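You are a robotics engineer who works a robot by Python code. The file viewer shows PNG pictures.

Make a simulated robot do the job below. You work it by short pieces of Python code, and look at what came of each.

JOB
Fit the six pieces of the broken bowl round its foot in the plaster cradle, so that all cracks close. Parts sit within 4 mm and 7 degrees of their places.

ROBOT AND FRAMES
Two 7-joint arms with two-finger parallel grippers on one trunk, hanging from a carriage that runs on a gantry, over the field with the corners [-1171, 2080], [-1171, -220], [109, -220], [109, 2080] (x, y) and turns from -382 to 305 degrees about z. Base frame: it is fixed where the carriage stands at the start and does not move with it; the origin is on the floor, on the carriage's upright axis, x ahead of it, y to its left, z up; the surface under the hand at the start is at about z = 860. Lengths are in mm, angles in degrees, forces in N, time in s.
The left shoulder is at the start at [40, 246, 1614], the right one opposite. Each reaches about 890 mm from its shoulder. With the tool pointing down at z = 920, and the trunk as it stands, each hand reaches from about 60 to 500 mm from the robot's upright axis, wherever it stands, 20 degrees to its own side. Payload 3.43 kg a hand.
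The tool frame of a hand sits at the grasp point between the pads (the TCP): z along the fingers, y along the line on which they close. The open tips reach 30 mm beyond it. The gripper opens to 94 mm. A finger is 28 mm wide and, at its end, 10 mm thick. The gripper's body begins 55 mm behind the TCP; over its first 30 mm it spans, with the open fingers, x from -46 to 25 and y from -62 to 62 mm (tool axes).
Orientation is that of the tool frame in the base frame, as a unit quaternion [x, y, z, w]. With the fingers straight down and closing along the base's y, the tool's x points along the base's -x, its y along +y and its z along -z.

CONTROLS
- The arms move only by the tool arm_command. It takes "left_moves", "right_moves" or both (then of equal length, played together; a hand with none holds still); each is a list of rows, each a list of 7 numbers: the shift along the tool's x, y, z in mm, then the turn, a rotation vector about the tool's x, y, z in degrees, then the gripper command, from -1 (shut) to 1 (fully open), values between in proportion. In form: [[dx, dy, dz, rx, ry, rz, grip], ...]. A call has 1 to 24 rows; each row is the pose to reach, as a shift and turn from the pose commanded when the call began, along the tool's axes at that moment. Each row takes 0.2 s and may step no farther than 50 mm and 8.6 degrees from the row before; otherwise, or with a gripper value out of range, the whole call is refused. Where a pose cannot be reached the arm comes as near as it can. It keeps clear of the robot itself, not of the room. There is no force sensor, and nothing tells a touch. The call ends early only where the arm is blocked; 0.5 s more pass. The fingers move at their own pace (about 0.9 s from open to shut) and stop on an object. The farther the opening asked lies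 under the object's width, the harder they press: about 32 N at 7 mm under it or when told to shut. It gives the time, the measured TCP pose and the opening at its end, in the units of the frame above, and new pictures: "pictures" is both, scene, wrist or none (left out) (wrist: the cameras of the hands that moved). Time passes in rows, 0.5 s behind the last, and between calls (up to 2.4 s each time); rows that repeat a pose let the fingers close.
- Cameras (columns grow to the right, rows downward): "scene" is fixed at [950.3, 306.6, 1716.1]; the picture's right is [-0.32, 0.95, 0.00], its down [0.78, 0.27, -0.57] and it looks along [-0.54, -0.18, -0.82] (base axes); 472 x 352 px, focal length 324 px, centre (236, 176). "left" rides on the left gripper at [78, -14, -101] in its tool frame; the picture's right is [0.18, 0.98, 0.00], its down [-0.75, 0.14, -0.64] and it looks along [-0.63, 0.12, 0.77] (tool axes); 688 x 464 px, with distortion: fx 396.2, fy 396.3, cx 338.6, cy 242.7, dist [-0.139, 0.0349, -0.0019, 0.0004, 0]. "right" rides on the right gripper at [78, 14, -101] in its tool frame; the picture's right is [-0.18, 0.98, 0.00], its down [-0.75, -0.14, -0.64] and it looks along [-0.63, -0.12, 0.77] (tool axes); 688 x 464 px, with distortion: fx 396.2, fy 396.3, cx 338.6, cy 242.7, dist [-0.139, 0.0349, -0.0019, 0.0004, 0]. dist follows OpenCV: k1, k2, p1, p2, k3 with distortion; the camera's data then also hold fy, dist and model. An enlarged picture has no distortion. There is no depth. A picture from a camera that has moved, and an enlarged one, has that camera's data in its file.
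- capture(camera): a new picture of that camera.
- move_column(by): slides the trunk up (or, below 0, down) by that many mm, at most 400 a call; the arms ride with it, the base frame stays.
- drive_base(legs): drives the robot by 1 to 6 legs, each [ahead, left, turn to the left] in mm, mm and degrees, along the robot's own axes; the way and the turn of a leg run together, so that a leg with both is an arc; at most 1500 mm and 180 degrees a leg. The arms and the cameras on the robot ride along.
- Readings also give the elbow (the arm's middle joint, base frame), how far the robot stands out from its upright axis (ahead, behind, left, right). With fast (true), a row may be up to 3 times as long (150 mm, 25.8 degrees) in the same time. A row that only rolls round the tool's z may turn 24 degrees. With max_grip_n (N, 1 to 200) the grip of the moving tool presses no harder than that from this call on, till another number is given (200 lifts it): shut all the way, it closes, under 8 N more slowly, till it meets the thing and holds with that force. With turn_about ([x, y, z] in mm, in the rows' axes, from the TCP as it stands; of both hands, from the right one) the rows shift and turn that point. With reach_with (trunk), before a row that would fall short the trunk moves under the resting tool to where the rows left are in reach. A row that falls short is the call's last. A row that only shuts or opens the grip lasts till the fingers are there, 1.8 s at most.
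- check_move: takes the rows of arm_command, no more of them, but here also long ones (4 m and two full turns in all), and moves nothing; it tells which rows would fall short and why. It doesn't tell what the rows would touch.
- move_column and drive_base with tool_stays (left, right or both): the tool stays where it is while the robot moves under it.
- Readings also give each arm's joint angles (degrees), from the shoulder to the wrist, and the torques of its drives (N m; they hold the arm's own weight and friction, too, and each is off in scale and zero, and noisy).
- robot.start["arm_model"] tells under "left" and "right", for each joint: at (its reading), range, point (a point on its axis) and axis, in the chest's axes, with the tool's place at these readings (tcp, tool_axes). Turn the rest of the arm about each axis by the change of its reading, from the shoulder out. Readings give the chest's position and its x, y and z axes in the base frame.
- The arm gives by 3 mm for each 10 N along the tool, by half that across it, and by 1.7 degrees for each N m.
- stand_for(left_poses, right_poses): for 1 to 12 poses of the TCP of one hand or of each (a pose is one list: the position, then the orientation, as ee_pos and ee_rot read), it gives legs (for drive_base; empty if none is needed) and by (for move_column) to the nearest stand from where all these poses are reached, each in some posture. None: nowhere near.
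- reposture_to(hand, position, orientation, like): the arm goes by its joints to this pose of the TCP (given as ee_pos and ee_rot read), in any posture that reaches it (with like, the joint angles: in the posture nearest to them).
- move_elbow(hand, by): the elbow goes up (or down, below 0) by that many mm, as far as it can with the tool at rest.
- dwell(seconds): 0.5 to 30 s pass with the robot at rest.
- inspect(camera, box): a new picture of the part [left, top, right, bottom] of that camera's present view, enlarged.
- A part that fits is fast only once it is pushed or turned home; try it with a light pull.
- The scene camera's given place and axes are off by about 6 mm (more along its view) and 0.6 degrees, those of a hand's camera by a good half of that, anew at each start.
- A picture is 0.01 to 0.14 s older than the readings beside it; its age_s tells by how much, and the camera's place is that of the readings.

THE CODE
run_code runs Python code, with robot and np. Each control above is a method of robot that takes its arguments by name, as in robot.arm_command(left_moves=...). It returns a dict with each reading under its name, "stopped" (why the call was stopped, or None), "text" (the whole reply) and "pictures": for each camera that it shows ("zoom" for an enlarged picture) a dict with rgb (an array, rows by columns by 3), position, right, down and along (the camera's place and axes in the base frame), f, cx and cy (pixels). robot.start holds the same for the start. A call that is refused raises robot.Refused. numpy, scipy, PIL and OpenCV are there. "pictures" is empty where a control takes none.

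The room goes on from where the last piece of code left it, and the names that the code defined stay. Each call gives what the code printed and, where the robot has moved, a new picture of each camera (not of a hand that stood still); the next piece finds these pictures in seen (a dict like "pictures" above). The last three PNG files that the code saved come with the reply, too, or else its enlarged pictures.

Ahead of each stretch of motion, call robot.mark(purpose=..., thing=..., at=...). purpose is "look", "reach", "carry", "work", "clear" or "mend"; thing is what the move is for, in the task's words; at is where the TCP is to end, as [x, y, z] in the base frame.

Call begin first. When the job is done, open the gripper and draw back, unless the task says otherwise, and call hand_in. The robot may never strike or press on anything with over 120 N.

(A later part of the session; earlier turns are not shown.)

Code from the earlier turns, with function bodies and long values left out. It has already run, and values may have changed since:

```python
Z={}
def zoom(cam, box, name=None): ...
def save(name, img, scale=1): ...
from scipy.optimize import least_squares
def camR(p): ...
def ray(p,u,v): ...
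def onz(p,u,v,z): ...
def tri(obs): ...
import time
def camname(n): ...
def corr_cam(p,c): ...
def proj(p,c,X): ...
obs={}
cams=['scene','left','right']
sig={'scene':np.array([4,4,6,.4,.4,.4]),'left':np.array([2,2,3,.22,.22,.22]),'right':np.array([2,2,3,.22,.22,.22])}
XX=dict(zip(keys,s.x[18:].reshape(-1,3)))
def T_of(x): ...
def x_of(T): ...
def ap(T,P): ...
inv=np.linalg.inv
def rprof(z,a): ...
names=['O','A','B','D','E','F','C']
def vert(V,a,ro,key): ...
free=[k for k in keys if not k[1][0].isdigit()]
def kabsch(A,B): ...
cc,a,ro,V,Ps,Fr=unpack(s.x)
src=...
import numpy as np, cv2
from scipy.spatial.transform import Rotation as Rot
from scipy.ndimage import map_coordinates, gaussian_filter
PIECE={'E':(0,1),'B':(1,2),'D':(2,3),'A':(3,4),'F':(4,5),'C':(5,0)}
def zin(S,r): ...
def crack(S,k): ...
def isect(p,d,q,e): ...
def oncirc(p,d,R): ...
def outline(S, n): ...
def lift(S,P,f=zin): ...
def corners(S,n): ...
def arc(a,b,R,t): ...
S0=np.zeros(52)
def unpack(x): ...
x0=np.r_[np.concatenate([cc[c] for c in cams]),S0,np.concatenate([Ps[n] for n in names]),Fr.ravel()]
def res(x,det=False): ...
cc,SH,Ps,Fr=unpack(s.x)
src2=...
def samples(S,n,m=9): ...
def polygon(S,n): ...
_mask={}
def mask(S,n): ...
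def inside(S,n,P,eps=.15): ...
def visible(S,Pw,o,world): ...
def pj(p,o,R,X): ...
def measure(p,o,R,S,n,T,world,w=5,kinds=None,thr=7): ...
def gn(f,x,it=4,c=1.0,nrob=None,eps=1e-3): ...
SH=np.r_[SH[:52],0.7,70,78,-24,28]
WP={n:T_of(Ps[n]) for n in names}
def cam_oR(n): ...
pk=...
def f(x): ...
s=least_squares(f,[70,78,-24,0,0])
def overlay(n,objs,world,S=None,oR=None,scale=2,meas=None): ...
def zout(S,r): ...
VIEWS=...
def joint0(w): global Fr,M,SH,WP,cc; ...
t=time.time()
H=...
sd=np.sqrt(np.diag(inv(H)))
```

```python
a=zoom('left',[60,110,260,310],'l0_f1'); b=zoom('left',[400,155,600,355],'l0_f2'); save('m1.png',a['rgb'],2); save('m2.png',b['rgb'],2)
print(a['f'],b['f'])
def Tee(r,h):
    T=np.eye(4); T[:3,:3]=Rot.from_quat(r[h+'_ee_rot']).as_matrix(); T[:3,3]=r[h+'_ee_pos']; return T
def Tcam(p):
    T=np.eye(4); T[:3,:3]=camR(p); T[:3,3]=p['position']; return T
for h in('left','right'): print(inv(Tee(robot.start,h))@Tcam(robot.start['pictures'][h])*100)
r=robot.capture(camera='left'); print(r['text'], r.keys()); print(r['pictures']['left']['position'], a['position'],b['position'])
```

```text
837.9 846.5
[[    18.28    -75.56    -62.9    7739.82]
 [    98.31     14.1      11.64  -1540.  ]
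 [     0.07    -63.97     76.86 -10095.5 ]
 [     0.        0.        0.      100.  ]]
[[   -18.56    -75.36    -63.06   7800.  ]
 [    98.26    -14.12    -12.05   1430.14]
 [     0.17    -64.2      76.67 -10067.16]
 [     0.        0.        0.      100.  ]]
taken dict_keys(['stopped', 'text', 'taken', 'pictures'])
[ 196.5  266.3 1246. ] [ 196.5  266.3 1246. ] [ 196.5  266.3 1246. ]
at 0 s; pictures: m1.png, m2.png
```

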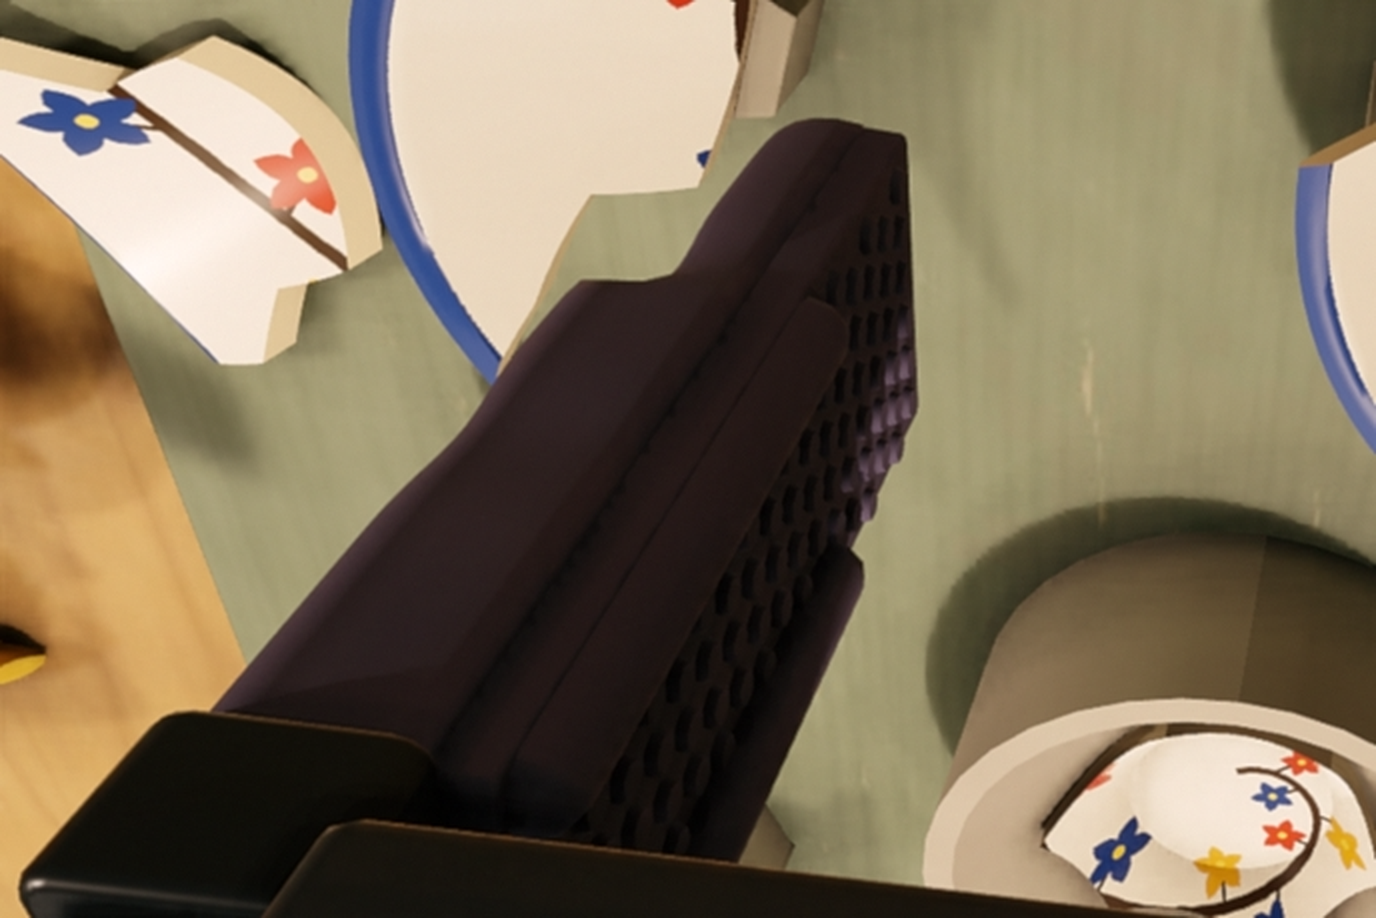

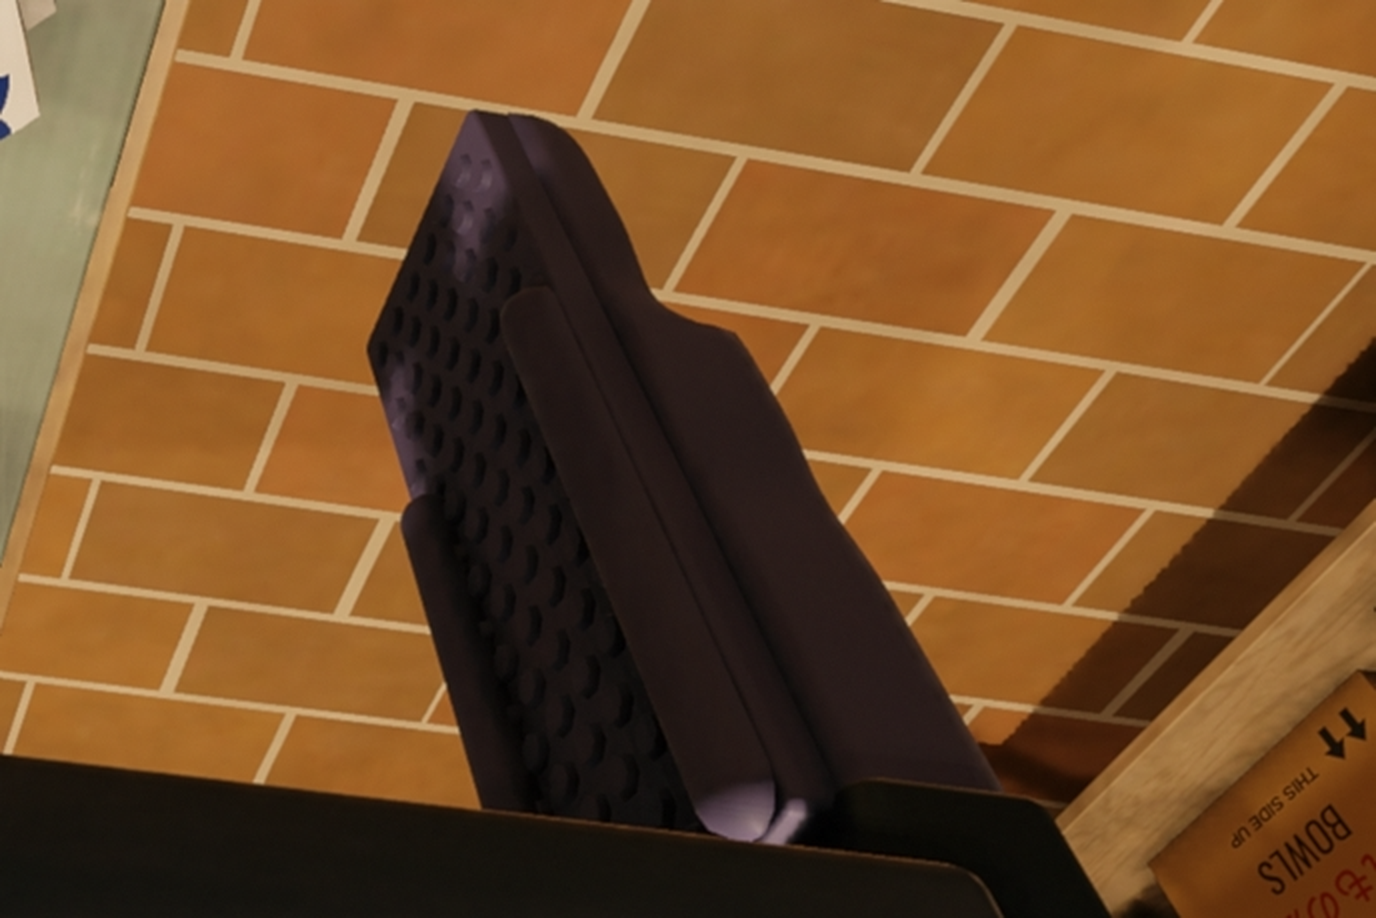

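```python
def nominal(h):
    s=-1 if h=='left' else 1
    al=np.array([-0.6298,-s*0.1185,0.7677]); rt=np.array([-s*0.1847,0.9828,0]); al/=np.linalg.norm(al); rt-=al*(rt@al); rt/=np.linalg.norm(rt)
    T=np.eye(4); T[:3,:3]=np.c_[rt,np.cross(al,rt),al]; T[:3,3]=[78,s*14.3,-101]; return T
HE=nominal('left')
for c in (np.zeros(6),cc['left']):
  Tc=HE@T_of(c); print()
  for n,y,pts in(('l0_f1',-46.9,[(906,137),(917,408),(820,302),(850,548)]),('l0_f2',46.9,[(473,110),(367,350),(545,287),(432,495)])):
    p=Z[n]
    for u,v in pts:
        d=Tc[:3,:3]@[(u/2-p['cx'])/p['f'],(v/2-p['cy'])/p['f'],1]; o=Tc[:3,3]; print(n,o+d*(y-o[1])/d[1])
  for n,pts in(('l0_f1',[(906,137),(862,126),(820,119),(775,138),(676,274),(582,281),(460,435),(215,710),(848,325)]),('l0_f2',[(473,110),(510,114),(550,120),(580,150),(655,300),(736,333),(830,510),(998,785),(503,310)])):
    p=Z[n]; out=[]
    for u,v in pts:
        d=Tc[:3,:3]@[(u/2-p['cx'])/p['f'],(v/2-p['cy'])/p['f'],1]; o=Tc[:3,3]; out.append((o+d*(14-o[0])/d[0])[1:])
    print(np.array(out).T)
for n,(k0,k1) in PIECE.items():
    O,I=outline(SH,n); th=np.degrees(np.arctan2(O[:,1],O[:,0])); print(n,th)
```

```text
l0_f1 [ 19.19 -46.9   14.42]
l0_f1 [ -4.59 -46.9   14.47]
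l0_f1 [ 17.26 -46.9   -6.19]
l0_f1 [ -4.7  -46.9   -4.02]
l0_f2 [ 9.1  46.9  34.84]
l0_f2 [-19.48  46.9   35.03]
l0_f2 [ 8.12 46.9   8.73]
l0_f2 [-16.16  46.9    9.89]
[[-49.78 -53.33 -56.54 -58.58 -58.2  -63.17 -62.72 -63.21 -46.17]
 [ 24.6   25.18  25.15  20.79  -0.46  -3.09 -20.91 -43.93  -3.34]]
[[ 42.55  46.    49.67  51.07  50.59  56.03  55.37  56.03  37.47]
 [ 25.18  25.61  25.76  21.31   0.1   -2.6  -21.51 -43.23  -4.37]]

l0_f1 [ 18.99 -46.9   15.99]
l0_f1 [ -5.66 -46.9   16.17]
l0_f1 [ 17.12 -46.9   -5.39]
l0_f1 [ -5.63 -46.9   -3.06]
l0_f2 [12.12 46.9  30.17]
l0_f2 [-15.88  46.9   30.19]
l0_f2 [11.14 46.9   4.61]
l0_f2 [-12.66  46.9    5.62]
[[-49.62 -53.26 -56.55 -58.65 -58.34 -63.44 -63.04 -63.63 -46.01]
 [ 25.73  26.32  26.29  21.83   0.1   -2.59 -20.83 -44.42  -2.84]]
[[ 45.22  48.77  52.56  54.    53.5   59.11  58.42  59.1   39.97]
 [ 26.48  26.92  27.08  22.52   0.76  -2.01 -21.43 -43.76  -3.83]]
E [-151.54 -158.12 -147.36 -156.56  149.61  137.4   135.97  144.08]
B [143.89 135.77 137.21 148.92  82.94  92.08  83.06  85.89]
D [85.73 82.86 91.82 82.5  26.49 17.92 30.63 36.71]
A [ 36.53  30.49  17.65  26.01 -42.35 -39.05 -29.04 -35.54]
F [-35.72 -29.26 -39.26 -42.65 -87.27 -96.83 -89.97 -98.99]
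C [ -99.19  -90.2   -97.08  -87.81 -156.14 -147.09 -157.89 -151.36]
at 0 s; pictures: none, as the robot has not moved
```

```python
AM=robot.start['arm_model']
def rod(a,t):
    K=np.array([[0,-a[2],a[1]],[a[2],0,-a[0]],[-a[1],a[0],0]]); return np.eye(3)+np.sin(t)*K+(1-np.cos(t))*K@K
AMx={h:dict(at=np.array(m['at']),rng=np.array(m['range']),pt=np.array(m['point']),ax=np.array(m['axis'])/np.linalg.norm(m['axis'],axis=1)[:,None],tcp=np.array(m['tcp']),R=Rot.from_matrix(np.array(m['tool_axes']).T).as_matrix()) for h,m in AM.items()}
def fk(h,q):
    m=AMx[h]; R=np.eye(3); t=np.zeros(3); P=[];A=[]
    for i in range(7):
        P.append(R@m['pt'][i]+t); A.append(R@m['ax'][i]); Ri=rod(m['ax'][i],np.radians(q[i]-m['at'][i]))
        t=t+R@(m['pt'][i]-Ri@m['pt'][i]); R=R@Ri
    T=np.eye(4); T[:3,:3]=R@m['R']; T[:3,3]=R@m['tcp']+t; return T,np.array(P),np.array(A)
def chest(st):
    T=np.eye(4); T[:3,:3]=rod([0,0,1],np.radians(st[2])); T[:3,3]=[st[0],st[1],st[3]]; return T
def ik(h,Tw,st,q,it=40,k0=.15):
    m=AMx[h]; Tt=inv(chest(st))@Tw; q=np.array(q,float); lo,hi=m['rng'].T; mid=(lo+hi)/2; half=(hi-lo)/2
    for i in range(it):
        T,P,A=fk(h,q); e=np.r_[(Tt[:3,3]-T[:3,3])/200,Rot.from_matrix(Tt[:3,:3]@T[:3,:3].T).as_rotvec()]
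        J=np.vstack([np.cross(A,T[:3,3]-P).T/200,A.T]); u=(q-mid)/half; W=np.diag(np.maximum(1-u**8,.02))
        Jp=W@J.T@inv(J@W@J.T+1e-3*np.eye(6)); dq=Jp@e
        if i<it-8: dq+=(np.eye(7)-np.linalg.pinv(J)@J)@(-k0*u**3)
        elif np.linalg.norm(e)<1e-3: break
        dq*=min(1,.4/max(np.abs(dq).max(),1e-9)); q=np.clip(q+np.degrees(dq),lo,hi)
    return q,np.linalg.norm(e),np.min(np.minimum(q-lo,hi-q))
SL=np.arctan(1.19); cs,sn=np.cos(SL),np.sin(SL)
def rimgrasp(th,s,L=18.,tip=30.,roll=0):
    r=np.array([np.cos(np.radians(th)),np.sin(np.radians(th)),0]); up=np.array([0,0,1.]); w=cs*r+sn*up; n=-sn*r+cs*up
    z=-w; y=s*n; x=np.cross(y,z); T=np.eye(4); T[:3,:3]=np.c_[x,y,z]
    p=SH[1]*r+SH[7]*up+n*2.8+z*L; T[:3,3]=p
    return T@T_of([0,0,0,0,roll,0])@T_of([0,0,-tip,0,0,0])
def cog(n):
    M=mask(SH,n)[::5,::5]; j,i=np.nonzero(M); P=np.c_[i,j]*.5-100; c=P.mean(0); return c,np.degrees(np.arctan2(c[1],c[0])),len(P)*.25*8.7/1000
GTH={n:cog(n)[1] for n in PIECE}; print({n:cog(n) for n in PIECE})
rng=np.random.default_rng(0)
def best_ik(h,T,st,n=4):
    m=AMx[h]; b=None
    for i in range(n):
        q0=m['at'].copy()
        if i: q0=m['rng'][:,0]+(m['rng'][:,1]-m['rng'][:,0])*rng.uniform(.2,.8,7)
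        q,e,mg=ik(h,T,st,q0)
        sc=mg if e<5e-3 else -100*e
        if b is None or sc>b[0]: b=(sc,q)
    return b
t=time.time()
for st in [(105,0,0,1450),(105,250,0,1450)]:
  print(st)
  for n in 'ABDEF':
    for h in('left','right'):
        print(n,h,[(s,round(best_ik(h,WP[n]@rimgrasp(GTH[n],s),st)[0]),round(best_ik(h,WP['O']@rimgrasp(GTH[n],s),st)[0])) for s in(1,-1)])
print(time.time()-t)
```

```text
{'E': (array([-65.34,   7.23]), np.float64(173.68639630055463), 29.584349999999997), 'B': (array([-25.8 ,  60.49]), np.float64(113.09714808444329), 25.227824999999996), 'D': (array([35.51, 54.37]), np.float64(56.84800049028168), 26.7873), 'A': (array([64.7 , -4.11]), np.float64(-3.6311549129916556), 29.33205), 'F': (array([ 29.63, -60.61]), np.float64(-63.945637648880805), 25.880324999999996), 'C': (array([-36.13, -54.27]), np.float64(-123.65350953322005), 27.785624999999996)}
(105, 0, 0, 1450)
A left [(1, -34, -5), (-1, -1, -9)]
A right [(1, 33, -135), (-1, 33, -102)]
B left [(1, -30, 49), (-1, 3, 42)]
B right [(1, 8, -179), (-1, 15, -193)]
D left [(1, -2, 9), (-1, -2, 11)]
D right [(1, 19, -175), (-1, 23, -187)]
E left [(1, -17, 20), (-1, -16, 20)]
E right [(1, -5, -20), (-1, -5, -20)]
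F left [(1, 32, -1), (-1, 31, -2)]
F right [(1, -70, 0), (-1, -68, -51)]
(105, 250, 0, 1450)
A left [(1, -28, -34), (-1, -174, -27)]
A right [(1, 23, -20), (-1, 22, -22)]
B left [(1, -9, 31), (-1, -9, 26)]
B right [(1, 23, -13), (-1, 25, 4)]
D left [(1, -107, 26), (-1, -116, 19)]
D right [(1, 21, -57), (-1, 27, -56)]
E left [(1, -106, 32), (-1, -143, 33)]
E right [(1, 18, 22), (-1, 26, 24)]
F left [(1, -26, -42), (-1, -30, -41)]
F right [(1, 23, 15), (-1, 30, 2)]
12.397011518478394
at 0 s; pictures: none, as the robot has not moved
```

```python
def bfk(h,q):
    m=AMx[h]; N=len(q); R=np.tile(np.eye(3),(N,1,1)); t=np.zeros((N,3)); P=[];A=[]
    for i in range(7):
        a=m['ax'][i]; K=np.array([[0,-a[2],a[1]],[a[2],0,-a[0]],[-a[1],a[0],0]]); th=np.radians(q[:,i]-m['at'][i])[:,None,None]
        p=R@m['pt'][i]+t; P.append(p); A.append(R@a); R=R@(np.eye(3)+np.sin(th)*K+(1-np.cos(th))*(K@K)); t=p-R@m['pt'][i]
    return R@m['R'],R@m['tcp']+t,np.stack(P,1),np.stack(A,1)
def bik(h,Tt,q,it=45,k0=.15):
    m=AMx[h]; lo,hi=m['rng'].T; mid=(lo+hi)/2; half=(hi-lo)/2; q=q.copy()
    for i in range(it):
        R,p,P,A=bfk(h,q); e=np.c_[(Tt[:,:3,3]-p)/200,Rot.from_matrix(Tt[:,:3,:3]@R.transpose(0,2,1)).as_rotvec()]
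        J=np.concatenate([np.cross(A,p[:,None]-P)/200,A],2).transpose(0,2,1); u=(q-mid)/half; W=np.maximum(1-u**8,.05)
        JW=J*W[:,None]; g=-k0*u**5*(i<it-8)
        dq=g+(JW.transpose(0,2,1)@np.linalg.solve(JW@J.transpose(0,2,1)+1e-3*np.eye(6),(e-(J@g[...,None])[...,0])[...,None]))[...,0]
        dq*=np.minimum(1,.4/np.maximum(np.abs(dq).max(1),1e-9))[:,None]; q=np.clip(q+np.degrees(dq),lo,hi)
    en=np.linalg.norm(e,axis=1); mg=np.minimum(q-lo,hi-q); mg[:,3]=np.minimum(q[:,3]-15,hi[3]-q[:,3])
    return q,np.where(en<5e-3,mg.min(1),-100*en-1)
def score(h,T,sts,seeds=3):
    Tt=np.array([inv(chest(s)) for s in sts])@T; best=np.full(len(sts),-1e9); Q=np.zeros((len(sts),7))
    for j7 in (-100,0,100)[:seeds]:
        q0=np.tile([10,20,0,80,0,-60,j7],(len(sts),1)).astype(float); q,sc=bik(h,Tt,q0); b=sc>best; best[b]=sc[b]; Q[b]=q[b]
    return best,Q
STS=np.array([(105,y,hd,z) for y in (-100,0,100,200,300,400,500) for hd in(-60,-40,-20,0,20,40,60) for z in(1300,1400,1500,1600)],float)
def waist(sx=1,tipn=2.):
    # tool along the wall's normal, closing across the two notches of C
    O,I=outline(SH,'C'); a=lift(SH,O[2],zout)[0]; b=lift(SH,O[5],zout)[0]; y=(b-a)/np.linalg.norm(b-a); m=(a+b)/2
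    z=inv(WP['C'])[:3,:3]@[0,0,-1.]; z-=y*(z@y); z/=np.linalg.norm(z); x=np.cross(y,z)
    if x[2]*sx<0: x=-x;y=-y
    T=np.eye(4); T[:3,:3]=np.c_[x,y,z]; T[:3,3]=m+z*(tipn-30); return T
SC={}; t=time.time()
for h in('left','right'):
  for n in 'ABDEFC':
    for s in((1,-1) if n!='C' else (1,)):
        G=rimgrasp(GTH[n],s) if n!='C' else waist(s)
        SC[h,n,s]=(score(h,WP[n]@G,STS),score(h,WP['O']@G,STS))
        a,b=SC[h,n,s][0][0],SC[h,n,s][1][0]; m=np.minimum(a,b); i=m.argmax()
        print(h,n,s,STS[i],round(m[i]),(m>10).sum(),'pick',round(a.max()),'place',round(b.max()),SC[h,n,s][0][1][i].round(),SC[h,n,s][1][1][i].round())
print(time.time()-t)
```

```text
left A 1 [ 105.    0.  -60. 1600.] 13 2 pick 22 place 31 [ -31.   20.  -27.   99.   -7. -102.   93.] [  27.   62. -116.   40.  -35.   59. -135.]
left A -1 [ 105.    0.  -60. 1600.] 13 2 pick 22 place 29 [ -31.   21.  -28.   99.   -4. -102.  -89.] [  23.   58. -105.   32.  -50.   58.   31.]
left B 1 [ 105. -100.  -40. 1600.] 24 13 pick 24 place 55 [-42.  13.   3.  92.  50. -87.  19.] [ -42.   41.   25.   43.  -58.   34. -108.]
left B -1 [ 105. -100.  -40. 1600.] 23 13 pick 24 place 37 [-42.  17.  19.  91. -56. -87. -71.] [-40.  40.  28.  40. -61.  31.  69.]
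left D 1 [ 105.    0.  -40. 1600.] 20 4 pick 20 place 45 [ 24.   9. -21.  35.  49. -95.  20.] [  16.   63.  -84.   39.  -30.   62. -100.]
left D -1 [ 105.  100.  -60. 1600.] 17 4 pick 21 place 31 [ 22.  21.  10.  32. -67. -96. -54.] [-35.  54.  -5.  46. -59.  41.  57.]
left E 1 [ 105. -100.  -20. 1500.] 28 12 pick 41 place 57 [ 41.  21. -41.  43. -39. -86.  62.] [-22.  83. -66. 114.  44. -30. -12.]
left E -1 [ 105. -100.  -20. 1500.] 18 4 pick 40 place 37 [  44.   20.  -45.   38.  -48.  -82. -108.] [-41.  -5.  45. 114. -40. -28. 109.]
left F 1 [ 105. -100.  -60. 1600.] 20 7 pick 43 place 20 [-27.  23.  35.  62.  12. -57.   0.] [-24.  15.  25.  73.  54. -95.   5.]
left F -1 [ 105. -100.  -60. 1600.] 20 7 pick 41 place 20 [-33.  56. -10.  59. -34. -44. -94.] [-23.  15.  47.  73. -54. -95. -88.]
left C 1 [ 105.  100.  -60. 1600.] 32 33 pick 51 place 37 [  -9.   33.  -36.   88.  -37.  -52. -107.] [  -2.   64.  -96.   63.   39.   42. -140.]
right A 1 [ 105.    0.   60. 1500.] 15 6 pick 37 place 23 [-48.  35. -30. 123.  18. -27.  98.] [  68.   28. -129.   30.  -51.   67.   79.]
right A -1 [ 105.  300.   60. 1600.] 25 10 pick 53 place 30 [-40.  51. -77.  82.  59.   8. -48.] [  42.   54. -108.   44.  -51.   51. -126.]
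right B 1 [ 105.  500.    0. 1600.] 22 15 pick 39 place 25 [ 21.  45. -61.  72. -62.   7.  69.] [  28.   13.  -71.   65.  -33.  -90. -109.]
right B -1 [ 105.  500.    0. 1600.] 24 15 pick 56 place 26 [  23.   45.  -65.   72.  -60.    9. -109.] [ 23.  10. -78.  63.  43. -89.   4.]
right D 1 [ 105.  300.   40. 1600.] 13 2 pick 30 place 16 [  9.  56. -46.  38. -54.  41.  73.] [  28.    5.   -6.   36.  -14. -102.  -91.]
right D -1 [ 105.  300.   60. 1600.] 14 5 pick 50 place 20 [-37.  56. -14.  47. -34.  50. -96.] [  59.   31. -133.   48.  -64.   32. -157.]
right E 1 [ 105.  200.   40. 1600.] 27 29 pick 35 place 36 [ 37.   8.  96.  46.  21. -75. -54.] [  31.   29.  -97.   90.  -22.  -88. -113.]
right E -1 [ 105.  100.   40. 1600.] 28 31 pick 48 place 50 [ 20.  41. -34.  43. -37.  12. -71.] [ 24.  12. -92.  70.  51. -84.  -7.]
right F 1 [ 105.  100.   60. 1500.] 27 53 pick 40 place 29 [ -4.  14.  35.  82. -50. -38.  99.] [-30.  47.  11.  96. -57.   1. 103.]
right F -1 [ 105.  100.   60. 1600.] 48 59 pick 55 place 49 [ -1.  41. -18.  63. -19.  -6. -51.] [-14.  54. -23.  78. -35.  13. -78.]
right C 1 [ 105.  500.   20. 1600.] 15 5 pick 49 place 15 [-22.  17.  44.  66. -46. -53. -98.] [ 21.  10. -33.  30.  58. -97. -74.]
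26.028930187225342
at 0 s; pictures: none, as the robot has not moved
```

```python
# board height from stand base corners etc.
def tri2(l):
    A=np.zeros((3,3));b=np.zeros(3)
    for n,s_,u,v in l:
        o,R=cam_oR(n); d=R@[(u/s_-Z[n]['cx'])/Z[n]['f'],(v/s_-Z[n]['cy'])/Z[n]['f'],1]; d/=np.linalg.norm(d); M_=np.eye(3)-np.outer(d,d); A+=M_; b+=M_@o
    return np.linalg.solve(A,b)
def onz2(n,s_,u,v,z):
    o,R=cam_oR(n); d=R@[(u/s_-Z[n]['cx'])/Z[n]['f'],(v/s_-Z[n]['cy'])/Z[n]['f'],1]; return o+d*(z-o[2])/d[2]
for k,P in zip(free,Fr):
    if k[0]=='W': print(k,P)
def solid_pts(n,step=2):
    M_=mask(SH,n)[::10*step,::10*step]; j,i=np.nonzero(M_); P=np.c_[i,j]*step-100.
    pg=polygon(SH,n); E=np.vstack([a+(b-a)*np.linspace(0,1,max(2,int(np.linalg.norm(b-a))),endpoint=False)[:,None] for a,b in zip(pg,np.roll(pg,-1,0))])
    a=lift(SH,E); b=lift(SH,E,zout)
    return np.vstack([lift(SH,P),lift(SH,P,zout),a,b,(a+b)/2])
SP={n:solid_pts(n) for n in PIECE}
print('lowest of C',ap(WP['C'],SP['C'])[:,2].min())
ZB=875.3
print('board corner',onz2('s_A',3,72,217,ZB))
print('stand C',[onz2('s_Cc',3,u,v,ZB) for u,v in((818,985),(1074,923))],[onz2('s_Cc',3,u,v,932) for u,v in((841,514),(883,533),(785,690))])
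print('stand A',[onz2('s_A',3,u,v,ZB) for u,v in((565,829),(812,851))], [inv(WP['A'])@np.r_[XX[('W',k)],1] for k in('sA1','sA2')])
def widegrasp(tilt,sx,du=8,dz=3):
    O,I=outline(SH,'C'); d=O[7]-O[6]; d/=np.linalg.norm(d); u=np.r_[d,0]; y=np.array([-d[1],d[0],0]); up=np.array([0,0,1.])
    c=lift(SH,O[1],zout)[0]; w=(c-np.r_[O[6],0])@y; mid=c-y*w/2
    t=np.radians(tilt); z=np.sin(t)*u-np.cos(t)*up; xo=np.cos(t)*u+np.sin(t)*up; x=xo*sx
    T=np.eye(4); T[:3,:3]=np.c_[x,np.cross(z,x),z]; T[:3,3]=mid+xo*du+z*(dz-30); return T,abs(w)
def fingerpts(op):
    P=[]
    for s in(1,-1):
        for x in np.linspace(-14,14,8):
            for z in (30,27,22,15,5,-3,-15,-30,-50):
                th=10 if z>0 else 15
                for y in np.linspace(0,th,4): P.append([x,s*(op/2+y),z])
    return np.array(P)
def cradle_clear(P):
    r=np.hypot(P[:,0],P[:,1]); z=P[:,2]
    a=(z-zout(SH,r))*cs; b=z-SH[55]; c=r-SH[54]
    return np.where((b>0)&(c>0),np.hypot(b,c),np.maximum(np.maximum(a,b),c))
for tilt in (25,30,35,40,50):
  for du in (0,4,8):
    G,w=widegrasp(tilt,1,du,2); F_=fingerpts(94)
    P=ap(inv(G),SP['C']); a=P[P[:,1]>w/2-.3]; b=P[P[:,1]<-w/2+.3]
    print(tilt,du,round(w,1),'board',round(ap(WP['C']@G,F_)[:,2].min()-ZB,1),'cradle',round(cradle_clear(ap(G,F_)).min(),1),'x',a[:,0].min().round(),a[:,0].max().round(),b[:,0].min().round(),b[:,0].max().round(),'z',a[:,2].min().round(),a[:,2].max().round(),b[:,2].min().round(),b[:,2].max().round())
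```

```text
('W', 'sA1') [372.36 141.39 902.03]
('W', 'sA2') [349.24 147.7  901.37]
('W', 'sB1') [340.69 310.98 905.25]
('W', 'sB2') [363.12 321.6  904.55]
('W', 'mat1') [275.97 350.4  876.53]
('W', 'sD1') [616.89 108.67 907.69]
('W', 'sD2') [641.03 117.61 907.51]
('W', 'sC1') [517.47  81.19 933.72]
('W', 'sC2') [513.06  87.63 933.56]
('W', 'mat2') [851.25 -35.56 876.59]
lowest of C 877.843147119552
board corner [274.57 -36.04 875.3 ]
stand C [array([515.59,  80.21, 875.3 ]), array([491.05, 115.82, 875.3 ])] [array([462.49,  67.29, 932.  ]), array([463.77,  75.  , 932.  ]), array([496.73,  71.08, 932.  ])]
stand A [array([379.32,  99.02, 875.3 ]), array([369.89, 141.43, 875.3 ])] [array([ 34.1 ,  10.79, -58.52,   1.  ]), array([ 29.4 , -12.74, -59.17,   1.  ])]
25 0 84.3 board 2.0 cradle -0.6 x -7.0 16.0 -0.0 4.0 z 14.0 26.0 20.0 28.0
25 4 84.3 board 0.2 cradle 1.1 x -11.0 12.0 -4.0 -0.0 z 14.0 26.0 20.0 28.0
25 8 84.3 board -1.5 cradle 2.7 x -15.0 8.0 -8.0 -4.0 z 14.0 26.0 20.0 28.0
30 0 84.3 board 3.0 cradle -1.6 x -6.0 17.0 -0.0 4.0 z 15.0 26.0 20.0 28.0
30 4 84.3 board 1.6 cradle 0.4 x -10.0 13.0 -4.0 0.0 z 15.0 26.0 20.0 28.0
30 8 84.3 board 0.2 cradle 2.4 x -14.0 9.0 -8.0 -4.0 z 15.0 26.0 20.0 28.0
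35 0 84.3 board 4.1 cradle -2.6 x -6.0 18.0 -0.0 5.0 z 16.0 25.0 21.0 28.0
35 4 84.3 board 3.1 cradle -0.3 x -10.0 14.0 -4.0 1.0 z 16.0 25.0 21.0 28.0
35 8 84.3 board 2.0 cradle 2.0 x -14.0 10.0 -8.0 -3.0 z 16.0 25.0 21.0 28.0
40 0 84.3 board 5.3 cradle -3.4 x -6.0 18.0 0.0 6.0 z 17.0 25.0 21.0 28.0
40 4 84.3 board 4.5 cradle -0.9 x -10.0 14.0 -4.0 2.0 z 17.0 25.0 21.0 28.0
40 8 84.3 board 3.8 cradle 1.7 x -14.0 10.0 -8.0 -2.0 z 17.0 25.0 21.0 28.0
50 0 84.3 board 7.7 cradle -4.9 x -5.0 19.0 0.0 7.0 z 18.0 26.0 22.0 28.0
50 4 84.3 board 7.6 cradle -1.9 x -9.0 15.0 -4.0 3.0 z 18.0 26.0 22.0 28.0
50 8 84.3 board 7.6 cradle 1.2 x -13.0 11.0 -8.0 -1.0 z 18.0 26.0 22.0 28.0
at 0 s; pictures: none, as the robot has not moved
```

```python
ZB=877.3
GC,wC=widegrasp(48,1,9,2)
STS=np.array([(x,y,hd,z) for x in (105,) for y in (-200,-100,-50,0,50,100,200,300,400) for hd in(-70,-60,-50,-40,-30,-20,-10,0,20,30,40,50,60,70) for z in(1400,1500,1560,1615)],float)
SC={}; t=time.time()
for h,ns in(('left','CEBDAF'),('right','AFED')):
  idx=np.where(STS[:,2]<=0)[0] if h=='left' else np.where(STS[:,2]>=0)[0]
  for n in ns:
    for s in((1,-1) if n!='C' else (1,)):
      for ro in ((-15,0,15) if n!='C' else (0,)):
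        G=rimgrasp(GTH[n],s,roll=ro) if n!='C' else GC
        a=score(h,WP[n]@G,STS[idx])[0]; b=score(h,WP['O']@G,STS[idx])[0]; m=np.full(len(STS),-99.); m[idx]=np.minimum(a,b); SC[h,n,s,ro]=m
print(time.time()-t)
def comb(h,ns,ros=(-15,0,15),top=5):
    B={n:np.max([v for k,v in SC.items() if k[0]==h and k[1]==n and k[3] in ros],0) for n in ns}; m=np.min(list(B.values()),0)
    for i in np.argsort(-m)[:top]:
        print(h,ns,STS[i],{n:(max([k for k in SC if k[0]==h and k[1]==n and k[3] in ros],key=lambda k:SC[k][i])[2:],round(B[n][i])) for n in ns})
for h,ns in(('left','CEBD'),('left','CBD'),('left','CEB'),('left','CEBDAF'),('right','AF'),('right','AFE'),('right','AFD')):
    comb(h,ns,(0,),2); comb(h,ns,top=3); print()
```

```text
85.85935068130493
left CEBD [ 105.    0.  -50. 1615.] {'C': ((1, 0), 30), 'E': ((1, 0), 21), 'B': ((-1, 0), 21), 'D': ((1, 0), 19)}
left CEBD [ 105.  100.  -60. 1615.] {'C': ((1, 0), 29), 'E': ((1, 0), 16), 'B': ((-1, 0), 19), 'D': ((1, 0), 19)}
left CEBD [ 105.  100.  -60. 1615.] {'C': ((1, 0), 29), 'E': ((1, -15), 20), 'B': ((-1, 0), 19), 'D': ((-1, 15), 20)}
left CEBD [ 105.   50.  -50. 1615.] {'C': ((1, 0), 26), 'E': ((1, -15), 24), 'B': ((1, -15), 20), 'D': ((1, 0), 19)}
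left CEBD [ 105.    0.  -50. 1615.] {'C': ((1, 0), 30), 'E': ((1, -15), 22), 'B': ((1, -15), 23), 'D': ((1, 0), 19)}

left CBD [ 105.  100.  -60. 1615.] {'C': ((1, 0), 29), 'B': ((-1, 0), 19), 'D': ((1, 0), 19)}
left CBD [ 105.   50.  -50. 1615.] {'C': ((1, 0), 26), 'B': ((-1, 0), 20), 'D': ((1, 0), 19)}
left CBD [ 105.  100.  -60. 1615.] {'C': ((1, 0), 29), 'B': ((-1, 0), 19), 'D': ((-1, 15), 20)}
left CBD [ 105.   50.  -50. 1615.] {'C': ((1, 0), 26), 'B': ((1, -15), 20), 'D': ((1, 0), 19)}
left CBD [ 105.    0.  -50. 1615.] {'C': ((1, 0), 30), 'B': ((1, -15), 23), 'D': ((1, 0), 19)}

left CEB [ 105. -100.  -40. 1615.] {'C': ((1, 0), 29), 'E': ((1, 0), 22), 'B': ((1, 0), 23)}
left CEB [ 105.    0.  -50. 1615.] {'C': ((1, 0), 30), 'E': ((1, 0), 21), 'B': ((-1, 0), 21)}
left CEB [ 105.  -50.  -40. 1615.] {'C': ((1, 0), 29), 'E': ((1, -15), 27), 'B': ((1, -15), 27)}
left CEB [ 105. -100.  -40. 1615.] {'C': ((1, 0), 29), 'E': ((1, -15), 26), 'B': ((1, 0), 23)}
left CEB [ 105.    0.  -50. 1615.] {'C': ((1, 0), 30), 'E': ((1, -15), 22), 'B': ((1, -15), 23)}

left CEBDAF [ 105.    0.  -50. 1615.] {'C': ((1, 0), 30), 'E': ((1, 0), 21), 'B': ((-1, 0), 21), 'D': ((1, 0), 19), 'A': ((-1, 0), 13), 'F': ((-1, 0), 13)}
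left CEBDAF [ 105.    0.  -60. 1615.] {'C': ((1, 0), 37), 'E': ((1, 0), 14), 'B': ((-1, 0), 17), 'D': ((1, 0), 12), 'A': ((1, 0), 15), 'F': ((1, 0), 15)}
left CEBDAF [ 105.    0.  -60. 1615.] {'C': ((1, 0), 37), 'E': ((1, -15), 15), 'B': ((1, -15), 19), 'D': ((1, 15), 14), 'A': ((1, 0), 15), 'F': ((-1, 15), 20)}
left CEBDAF [ 105.   50.  -70. 1615.] {'C': ((1, 0), 33), 'E': ((1, 15), 13), 'B': ((1, -15), 17), 'D': ((1, 0), 15), 'A': ((-1, 0), 15), 'F': ((-1, -15), 19)}
left CEBDAF [ 105.    0.  -50. 1615.] {'C': ((1, 0), 30), 'E': ((1, -15), 22), 'B': ((1, -15), 23), 'D': ((1, 0), 19), 'A': ((-1, 0), 13), 'F': ((-1, 15), 18)}

right AF [ 105.  100.   70. 1560.] {'A': ((-1, 0), 28), 'F': ((-1, 0), 26)}
right AF [ 105.  200.   60. 1560.] {'A': ((-1, 0), 26), 'F': ((-1, 0), 27)}
right AF [ 105.  100.   70. 1560.] {'A': ((-1, 0), 28), 'F': ((-1, -15), 37)}
right AF [ 105.    0.   70. 1560.] {'A': ((-1, 15), 28), 'F': ((-1, 0), 43)}
right AF [ 105.  300.   40. 1560.] {'A': ((-1, 15), 27), 'F': ((-1, 15), 43)}

right AFE [ 105.  200.   70. 1615.] {'A': ((-1, 0), 26), 'F': ((-1, 0), 27), 'E': ((-1, 0), 24)}
right AFE [ 105.  200.   50. 1560.] {'A': ((-1, 0), 21), 'F': ((-1, 0), 43), 'E': ((-1, 0), 19)}
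right AFE [ 105.    0.   70. 1560.] {'A': ((-1, 15), 28), 'F': ((-1, 0), 43), 'E': ((-1, -15), 26)}
right AFE [ 105.  100.   60. 1560.] {'A': ((-1, 15), 27), 'F': ((-1, 0), 45), 'E': ((-1, -15), 25)}
right AFE [ 105.   50.   70. 1560.] {'A': ((1, -15), 24), 'F': ((-1, -15), 36), 'E': ((-1, -15), 24)}

right AFD [ 105.  300.   70. 1615.] {'A': ((-1, 0), 19), 'F': ((1, 0), 22), 'D': ((-1, 0), 18)}
right AFD [ 105.  200.   70. 1560.] {'A': ((-1, 0), 20), 'F': ((1, 0), 20), 'D': ((-1, 0), 16)}
right AFD [ 105.  200.   70. 1560.] {'A': ((-1, 0), 20), 'F': ((1, 15), 25), 'D': ((1, 15), 19)}
right AFD [ 105.  300.   70. 1615.] {'A': ((-1, 0), 19), 'F': ((-1, -15), 27), 'D': ((-1, 0), 18)}
right AFD [ 105.  200.   70. 1615.] {'A': ((-1, 0), 26), 'F': ((-1, -15), 33), 'D': ((1, 15), 15)}
at 0 s; pictures: none, as the robot has not moved
```

```python
def leg(cur,tgt):
    th=np.radians(tgt[2]-cur[2]); d=rod([0,0,1],-np.radians(cur[2]))[:2,:2]@(np.array(tgt[:2])-np.array(cur[:2]))
    Vm=np.eye(2) if abs(th)<1e-6 else np.array([[np.sin(th),-(1-np.cos(th))],[1-np.cos(th),np.sin(th)]])/th
    return [float(a) for a in np.linalg.solve(Vm,d)]+[float(tgt[2]-cur[2])]
def show(r):
    for k in('stopped','clock','left_ee_pos','left_opening','left_joint angles','left_elbow','right_ee_pos','right_opening','right_joint angles','robot x, y, heading','chest position'): print(k,r.get(k),end='; ')
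    print()
Tg=WP['C']@GC; print(Tg)
robot.mark(purpose='reach',thing='bowl piece lying on the board',at=[float(a) for a in Tg[:3,3]])
l=leg([0,0,0],[103,15,-50]); print(l)
r=robot.drive_base(legs=[l]); print(r['text']); LAST=r
```

```text
[[  0.54  -0.84  -0.04 434.63]
 [ -0.84  -0.54   0.03 -18.34]
 [ -0.04   0.02  -1.   913.55]
 [  0.     0.     0.     1.  ]]
[89.83393478636376, 58.97799321186503, -50.0]
clock: 2.7
left_ee_pos: [494.0, -12.8, 1144.7]
left_ee_rot: [0.421, 0.907, 0.0, -0.001]
left_opening: 93.8
left_joint angles: [-26.7, -1.9, 5.7, 127.8, 4.5, -101.1, -10.4]
left_joint torques: [1.56, -0.01, 0.4, 8.74, 0.13, 0.1, -0.07]
left_elbow: [230.4, 227.8, 1297.1]
right_ee_pos: [463.8, -379.1, 1168.7]
right_ee_rot: [0.421, 0.907, -0.001, 0.0]
right_opening: 93.8
right_joint angles: [27.5, -14.1, -24.7, 67.3, -1.0, -98.0, 29.2]
right_joint torques: [16.95, -7.46, -3.6, 11.95, -0.01, 0.06, -0.19]
right_elbow: [130.0, -247.3, 1340.6]
trunk travel left (down, up): [-767.0, 14.0]
robot x, y, heading: [104.2, 15.2, -49.9]
stands out: [586.0, 149.0, 343.0, 316.0]
chest position: [102.8, 14.2, 1612.7]
chest axes: [[0.6456, -0.7637, -0.0001], [0.7637, 0.6456, 0.0], [0.0001, -0.0001, 1.0]]
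at 3 s; pictures: scene, right, left
```

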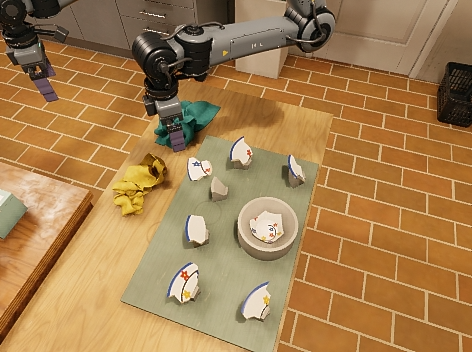

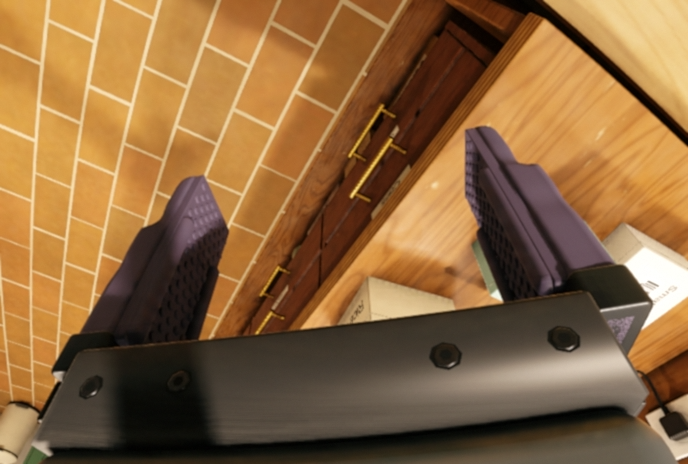

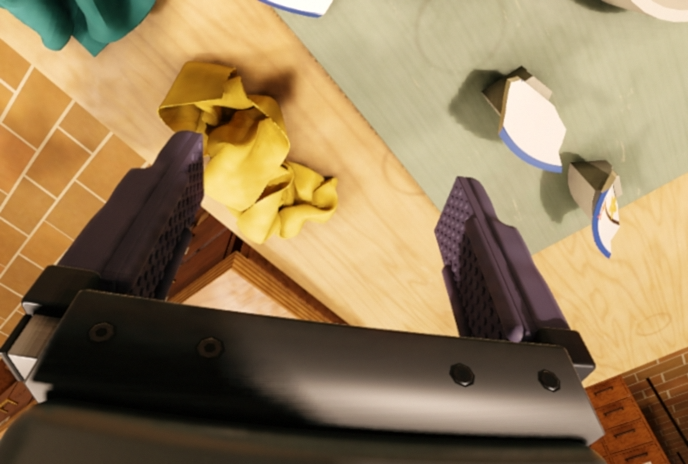

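```python
HEN={h:nominal(h) for h in('left','right')}
SHOT={'l0':dict(h='left',T=Tcam(Z['l0_A'])@inv(HEN['left'])),'r0':dict(h='right',T=Tcam(Z['r0_D'])@inv(HEN['right']))}
NOI={k:np.zeros(6) for k in SHOT}
POSE={n:WP[n].copy() for n in names}      # key -> pose (world, or in the tool for keys ending in '@')
CUR={n:n for n in names}                  # current pose key of each object
BL=[]                                     # blocks: view, object, pose key, shot for a held object, world keys
for n,l in VIEWS.items():
    for ob in l: BL.append(dict(v=n,ob=ob,key=ob,sh=None,world=dict(CUR),m=None))
def tool(sh,noi=None): return SHOT[sh]['T']@T_of((noi or NOI)[sh])
def camT(v,c_=None,noi=None):
    c_=c_ or cc
    if v[0]=='s': return Tcam(Z[v])@T_of(c_['scene'])
    sh=v.split('_')[0]; h=SHOT[sh]['h']; return tool(sh,noi)@HEN[h]@T_of(c_[h])
def wpose(key,sh,P=None,noi=None):
    P=P or POSE; return tool(sh,noi)@P[key] if key.endswith('@') else P[key]
def remeasure(b,w,kinds=None):
    T=camT(b['v']); W={n:wpose(k,b['sh']) for n,k in b['world'].items() if not(k.endswith('@') and b['sh'] is None)}
    if 'finger' in b: pass
    I,U,N=measure(Z[b['v']],T[:3,3],T[:3,:3],SH,b['ob'],W[b['ob']],W,w,kinds or b.get('kinds'))
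    if b.get('hand') and len(I):
        P=ap(W[b['ob']],samples(SH,b['ob'])[0][I]); k=~hand_hides(P,T[:3,3],b['hand']); I,U,N=I[k],U[k],N[k]
    b['m']=(I,U,N)
def hand_hides(P,o,sh):
    Ti=inv(tool(sh)); op=SHOT[sh].get('op',94); P=ap(Ti,P); o=ap(Ti,o); d=o-P; L=np.linalg.norm(d,axis=1); d/=L[:,None]
    st=np.arange(1,260,1.5); R=P[:,None]+d[:,None]*st[None,:,None]; x,y,z=R[...,0],np.abs(R[...,1]),R[...,2]
    f=(np.abs(x)<15.5)&(z<30)&(z>-56)&(y>op/2-np.where(z<-1,5,1))&(y<op/2+np.where(z>2,12.5,18))
    f|=(x>-47)&(x<26)&(y<63)&(z<-52)&(z>-200)
    return (f&(st[None]<L[:,None]-25)).any(1)
FT=[('l0_f1',(906,137),(14,-46.9)),('l0_f1',(917,408),(-14,-46.9)),('l0_f2',(473,110),(14,46.9)),('l0_f2',(367,350),(-14,46.9))]
TIP=np.array([29.])
def fit(blocks,keys,shots=(),calib=False,shape=False,ws=(5,3),pri={},verbose=True,it=2):
    global SH,cc,TIP
    keys=list(keys); shots=list(shots)
    for w in ws:
        for b in blocks:
            if w or b['m'] is None: remeasure(b,w or 3)
        sm0={n:samples(SH,n)[0] for n in names}; nr=sum(len(b['m'][0]) for b in blocks); cache={}
        # turn each pose about the middle of its shard
        piv={k:T_of(np.r_[sm0[k[0]].mean(0)*(k[0]!='O'),0,0,0]) for k in keys}
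        def un(x):
            P=dict(POSE); no=dict(NOI); i=0
            for k in keys: P[k]=POSE[k]@piv[k]@T_of(x[i:i+6])@inv(piv[k]); i+=6
            for s in shots: no[s]=x[i:i+6]; i+=6
            c_=cc; tip=TIP; S=SH
            if calib: c_=dict(zip(cams,x[i:i+18].reshape(3,6))); tip=x[i+18:i+19]; i+=19
            if shape: S=x[i:]
            return P,no,c_,tip,S
        def f(x):
            P,no,c_,tip,S=un(x); r=[]
            sm=sm0 if np.array_equal(S,SH) else cache.get(S.tobytes()) or cache.setdefault(S.tobytes(),{n:samples(S,n)[0] for n in names})
            Tc={v:camT(v,c_,no) for v in {b['v'] for b in blocks}}
            for b in blocks:
                I,U,N=b['m']; T=Tc[b['v']]; r.append(((pj(Z[b['v']],T[:3,3],T[:3,:3],ap(wpose(b['key'],b['sh'],P,no),sm[b['ob']][I]))-U)*N).sum(1)/b.get('sg',.6 if b['v'][0]=='s' else 1.0))
            for s in shots: r.append(no[s]/NSIG)
            for k in keys:
                if k=='O': r.append(np.r_[P[k][2,:2]/.001,x_of(P[k])[5]/.001])
                elif k in pri: r.append(x_of(inv(piv[k])@inv(pri[k][0])@P[k]@piv[k])/pri[k][1])
                elif k in'ABDEF': r.append(P[k][2,:2]/.01)
            if calib:
                for c in cams: r.append(c_[c]/sig[c])
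                for v,(a,b_),(px,py) in FT:
                    h=camname(v); T=HEN[h]@T_of(c_[h]); r.append((pj(Z[v],T[:3,3],T[:3,:3],np.array([[px,py,tip[0]]]))[0]-[a/2,b_/2])/3)
                r.append((tip-29)/1.5)
            if shape: r.append([S[4]/.001]); r.append((S-SH)/3)
            return np.concatenate(r)
        x=np.concatenate([np.zeros(6*len(keys))]+[NOI[s] for s in shots]+([cc[c] for c in cams]+[TIP] if calib else [])+([SH] if shape else []))
        x,H=gn(f,x,it,1.0,nr); r=f(x); P,no,c_,tip,S=un(x); POSE.update(P); NOI.update(no); cc=c_; TIP=tip; SH=S.copy()
    if verbose:
        i=0;o=[]
        for b in blocks:
            k=len(b['m'][0]); o.append(f"{b['v']}/{b['key']}:{k}:{np.median(np.abs(r[i:i+k])) if k else 0:.2f}"); i+=k
        print(' '.join(o))
    return np.sqrt(np.diag(inv(H)))
NSIG=np.array([.4,.4,.4,.08,.08,.08])
RAW={'left':robot.start['pictures']['left'],'right':robot.start['pictures']['right'],'scene':robot.start['pictures']['scene']}
def autobox(cam,T,Pw,pad=8):
    p=RAW[cam]; Y=ap(inv(T),Pw); Y=Y[Y[:,2]>25]; H,W=p['rgb'].shape[:2]
    if not len(Y): return None
    xy=Y[:,:2]/Y[:,2:]; r2=(xy**2).sum(1); xy=xy[r2<1.6]; r2=r2[r2<1.6]
    if cam!='scene': xy=xy*(1-.139*r2+.0349*r2**2)[:,None]
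    u=xy*p['f']+[p['cx'],p['cy']]; k=(u[:,0]>0)&(u[:,0]<W)&(u[:,1]>0)&(u[:,1]<(H if cam=='scene' else 345))
    if k.sum()<12: return None
    lo=u[k].min(0)-pad; hi=u[k].max(0)+pad; c=(lo+hi)/2; s=np.maximum((hi-lo)/2,[W/12,H/12]); s=np.minimum(s,[W/2,H/2]); c=np.clip(c,s,[W,H]-s)
    return np.r_[c-s,c+s].round()
NSH=[0]; LOG=[]
def look(h,objs,sobjs=(),r=None,hold=None):
    """new shot of hand h: enlargements of objs in its camera and of sobjs in the scene camera"""
    r=r or LAST; NSH[0]+=1; sh=f'{h[0]}{NSH[0]}'; p=robot.capture(camera=h)['pictures'][h]; Z[sh+'_raw']=p
    SHOT[sh]=dict(h=h,T=Tcam(p)@inv(HEN[h]),ee=Tee(r,h),op=r[h+'_opening'],cmd=CMD[h].copy()); NOI[sh]=np.zeros(6); out=[]
    for cam,l in((h,objs),('scene',sobjs)):
        for grp in l:
            T=camT(sh+'_x') if cam==h else Tcam(RAW['scene'])@T_of(cc['scene'])
            Pw=np.vstack([ap(wpose(CUR[o],sh),samples(SH,o)[0]) for o in grp]); box=autobox(cam,T,Pw,10 if cam==h else 3)
            if box is None: continue
            v=(sh if cam==h else 's'+sh)+'_'+grp; zoom(cam,box,v)
            for o in grp: out.append(dict(v=v,ob=o,key=CUR[o],sh=sh,world=dict(CUR),m=None,hand=sh))
    print(sh,'cam-tool vs ee',x_of(inv(SHOT[sh]['ee'])@SHOT[sh]['T']),'vs cmd',x_of(inv(CMD[h])@SHOT[sh]['T']))
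    return sh,out
def ov(blocks,v,scale=2):
    p=Z[v]; T=camT(v); im=cv2.resize(np.ascontiguousarray(p['rgb']),None,fx=scale,fy=scale,interpolation=cv2.INTER_CUBIC)
    for b in blocks:
        if b['v']!=v: continue
        W={n:wpose(k,b['sh']) for n,k in b['world'].items()}; P,Q,K,_=samples(SH,b['ob']); Pw=ap(W[b['ob']],P); vis=visible(SH,Pw,T[:3,3],W)
        u=pj(p,T[:3,3],T[:3,:3],Pw)*scale-.5; used=set(b['m'][0]) if b['m'] is not None else set()
        for i,a in enumerate(u):
            if vis[i] and np.all(np.abs(a)<1e4): cv2.circle(im,(int(a[0]*16),int(a[1]*16)),28,(0,255,0) if i in used else (255,0,255),-1,cv2.LINE_AA,4)
    return im
def sheet(blocks,name='m1.png',scale=1):
    vs=list(dict.fromkeys(b['v'] for b in blocks)); ims=[cv2.resize(ov(blocks,v,2),(688,459) if v[0]!='s' else (615,459),interpolation=cv2.INTER_AREA) for v in vs]
    ims=[np.pad(i,((0,0),(0,688-i.shape[1]),(0,0))) for i in ims]
    if len(ims)%2: ims.append(ims[0]*0)
    save(name,np.vstack([np.hstack(ims[i:i+2]) for i in range(0,len(ims),2)]))
CMD={h:Tee(LAST,h) for h in('left','right')}
sh,bl=look('left',['D','E']); BL+=bl
sd=fit(bl,[],[sh],ws=(8,4)); print(NOI[sh])
t=time.time(); sd=fit(BL,names,list(SHOT),calib=True,ws=(3,)); print(cc,TIP,NOI,time.time()-t); print(sd[-19:])
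sheet(bl)
```

```text
l1 cam-tool vs ee [-1.75 -0.32 -0.69 -0.13 -0.23  0.02] vs cmd [-1.75 -0.32 -0.69 -0.13 -0.23  0.02]
l1_D/D:129:0.33 l1_E/E:110:0.34
[0.21 2.12 0.39 0.08 0.18 0.15]
s_A/A:151:0.26 s_B/B:118:0.22 s_D/D:120:0.19 s_E/E:114:0.17 s_F/F:98:0.17 s_Cc/C:168:0.21 s_foot/O:205:0.36 s_cradle/O:208:0.26 l0_A/A:156:0.29 l0_B/B:126:0.28 l0_C/C:104:0.24 l0_foot/O:157:0.30 r0_D/D:129:0.24 r0_E/E:109:0.17 r0_F/F:29:0.38 r0_foot/O:146:0.30 l1_D/D:129:0.24 l1_E/E:107:0.30
{'scene': array([-1.06,  0.96,  6.55, -0.04, -0.23,  0.11]), 'left': array([ 3.32, -0.42, -1.2 , -0.03,  0.04,  0.07]), 'right': array([ 0.85, -0.48,  2.76,  0.1 , -0.12,  0.09])} [27.98] {'l0': array([-0.18, -0.86, -0.12, -0.  , -0.08, -0.04]), 'r0': array([-0.02,  0.03,  0.05,  0.  ,  0.01,  0.02]), 'l1': array([0.77, 0.39, 0.04, 0.02, 0.09, 0.05])} 2.30442476272583
[1.03 1.18 1.   0.06 0.06 0.06 0.32 0.77 1.01 0.08 0.08 0.07 0.61 0.89 1.1  0.1  0.09 0.09 1.14]
at 3 s; pictures: m1.png
```

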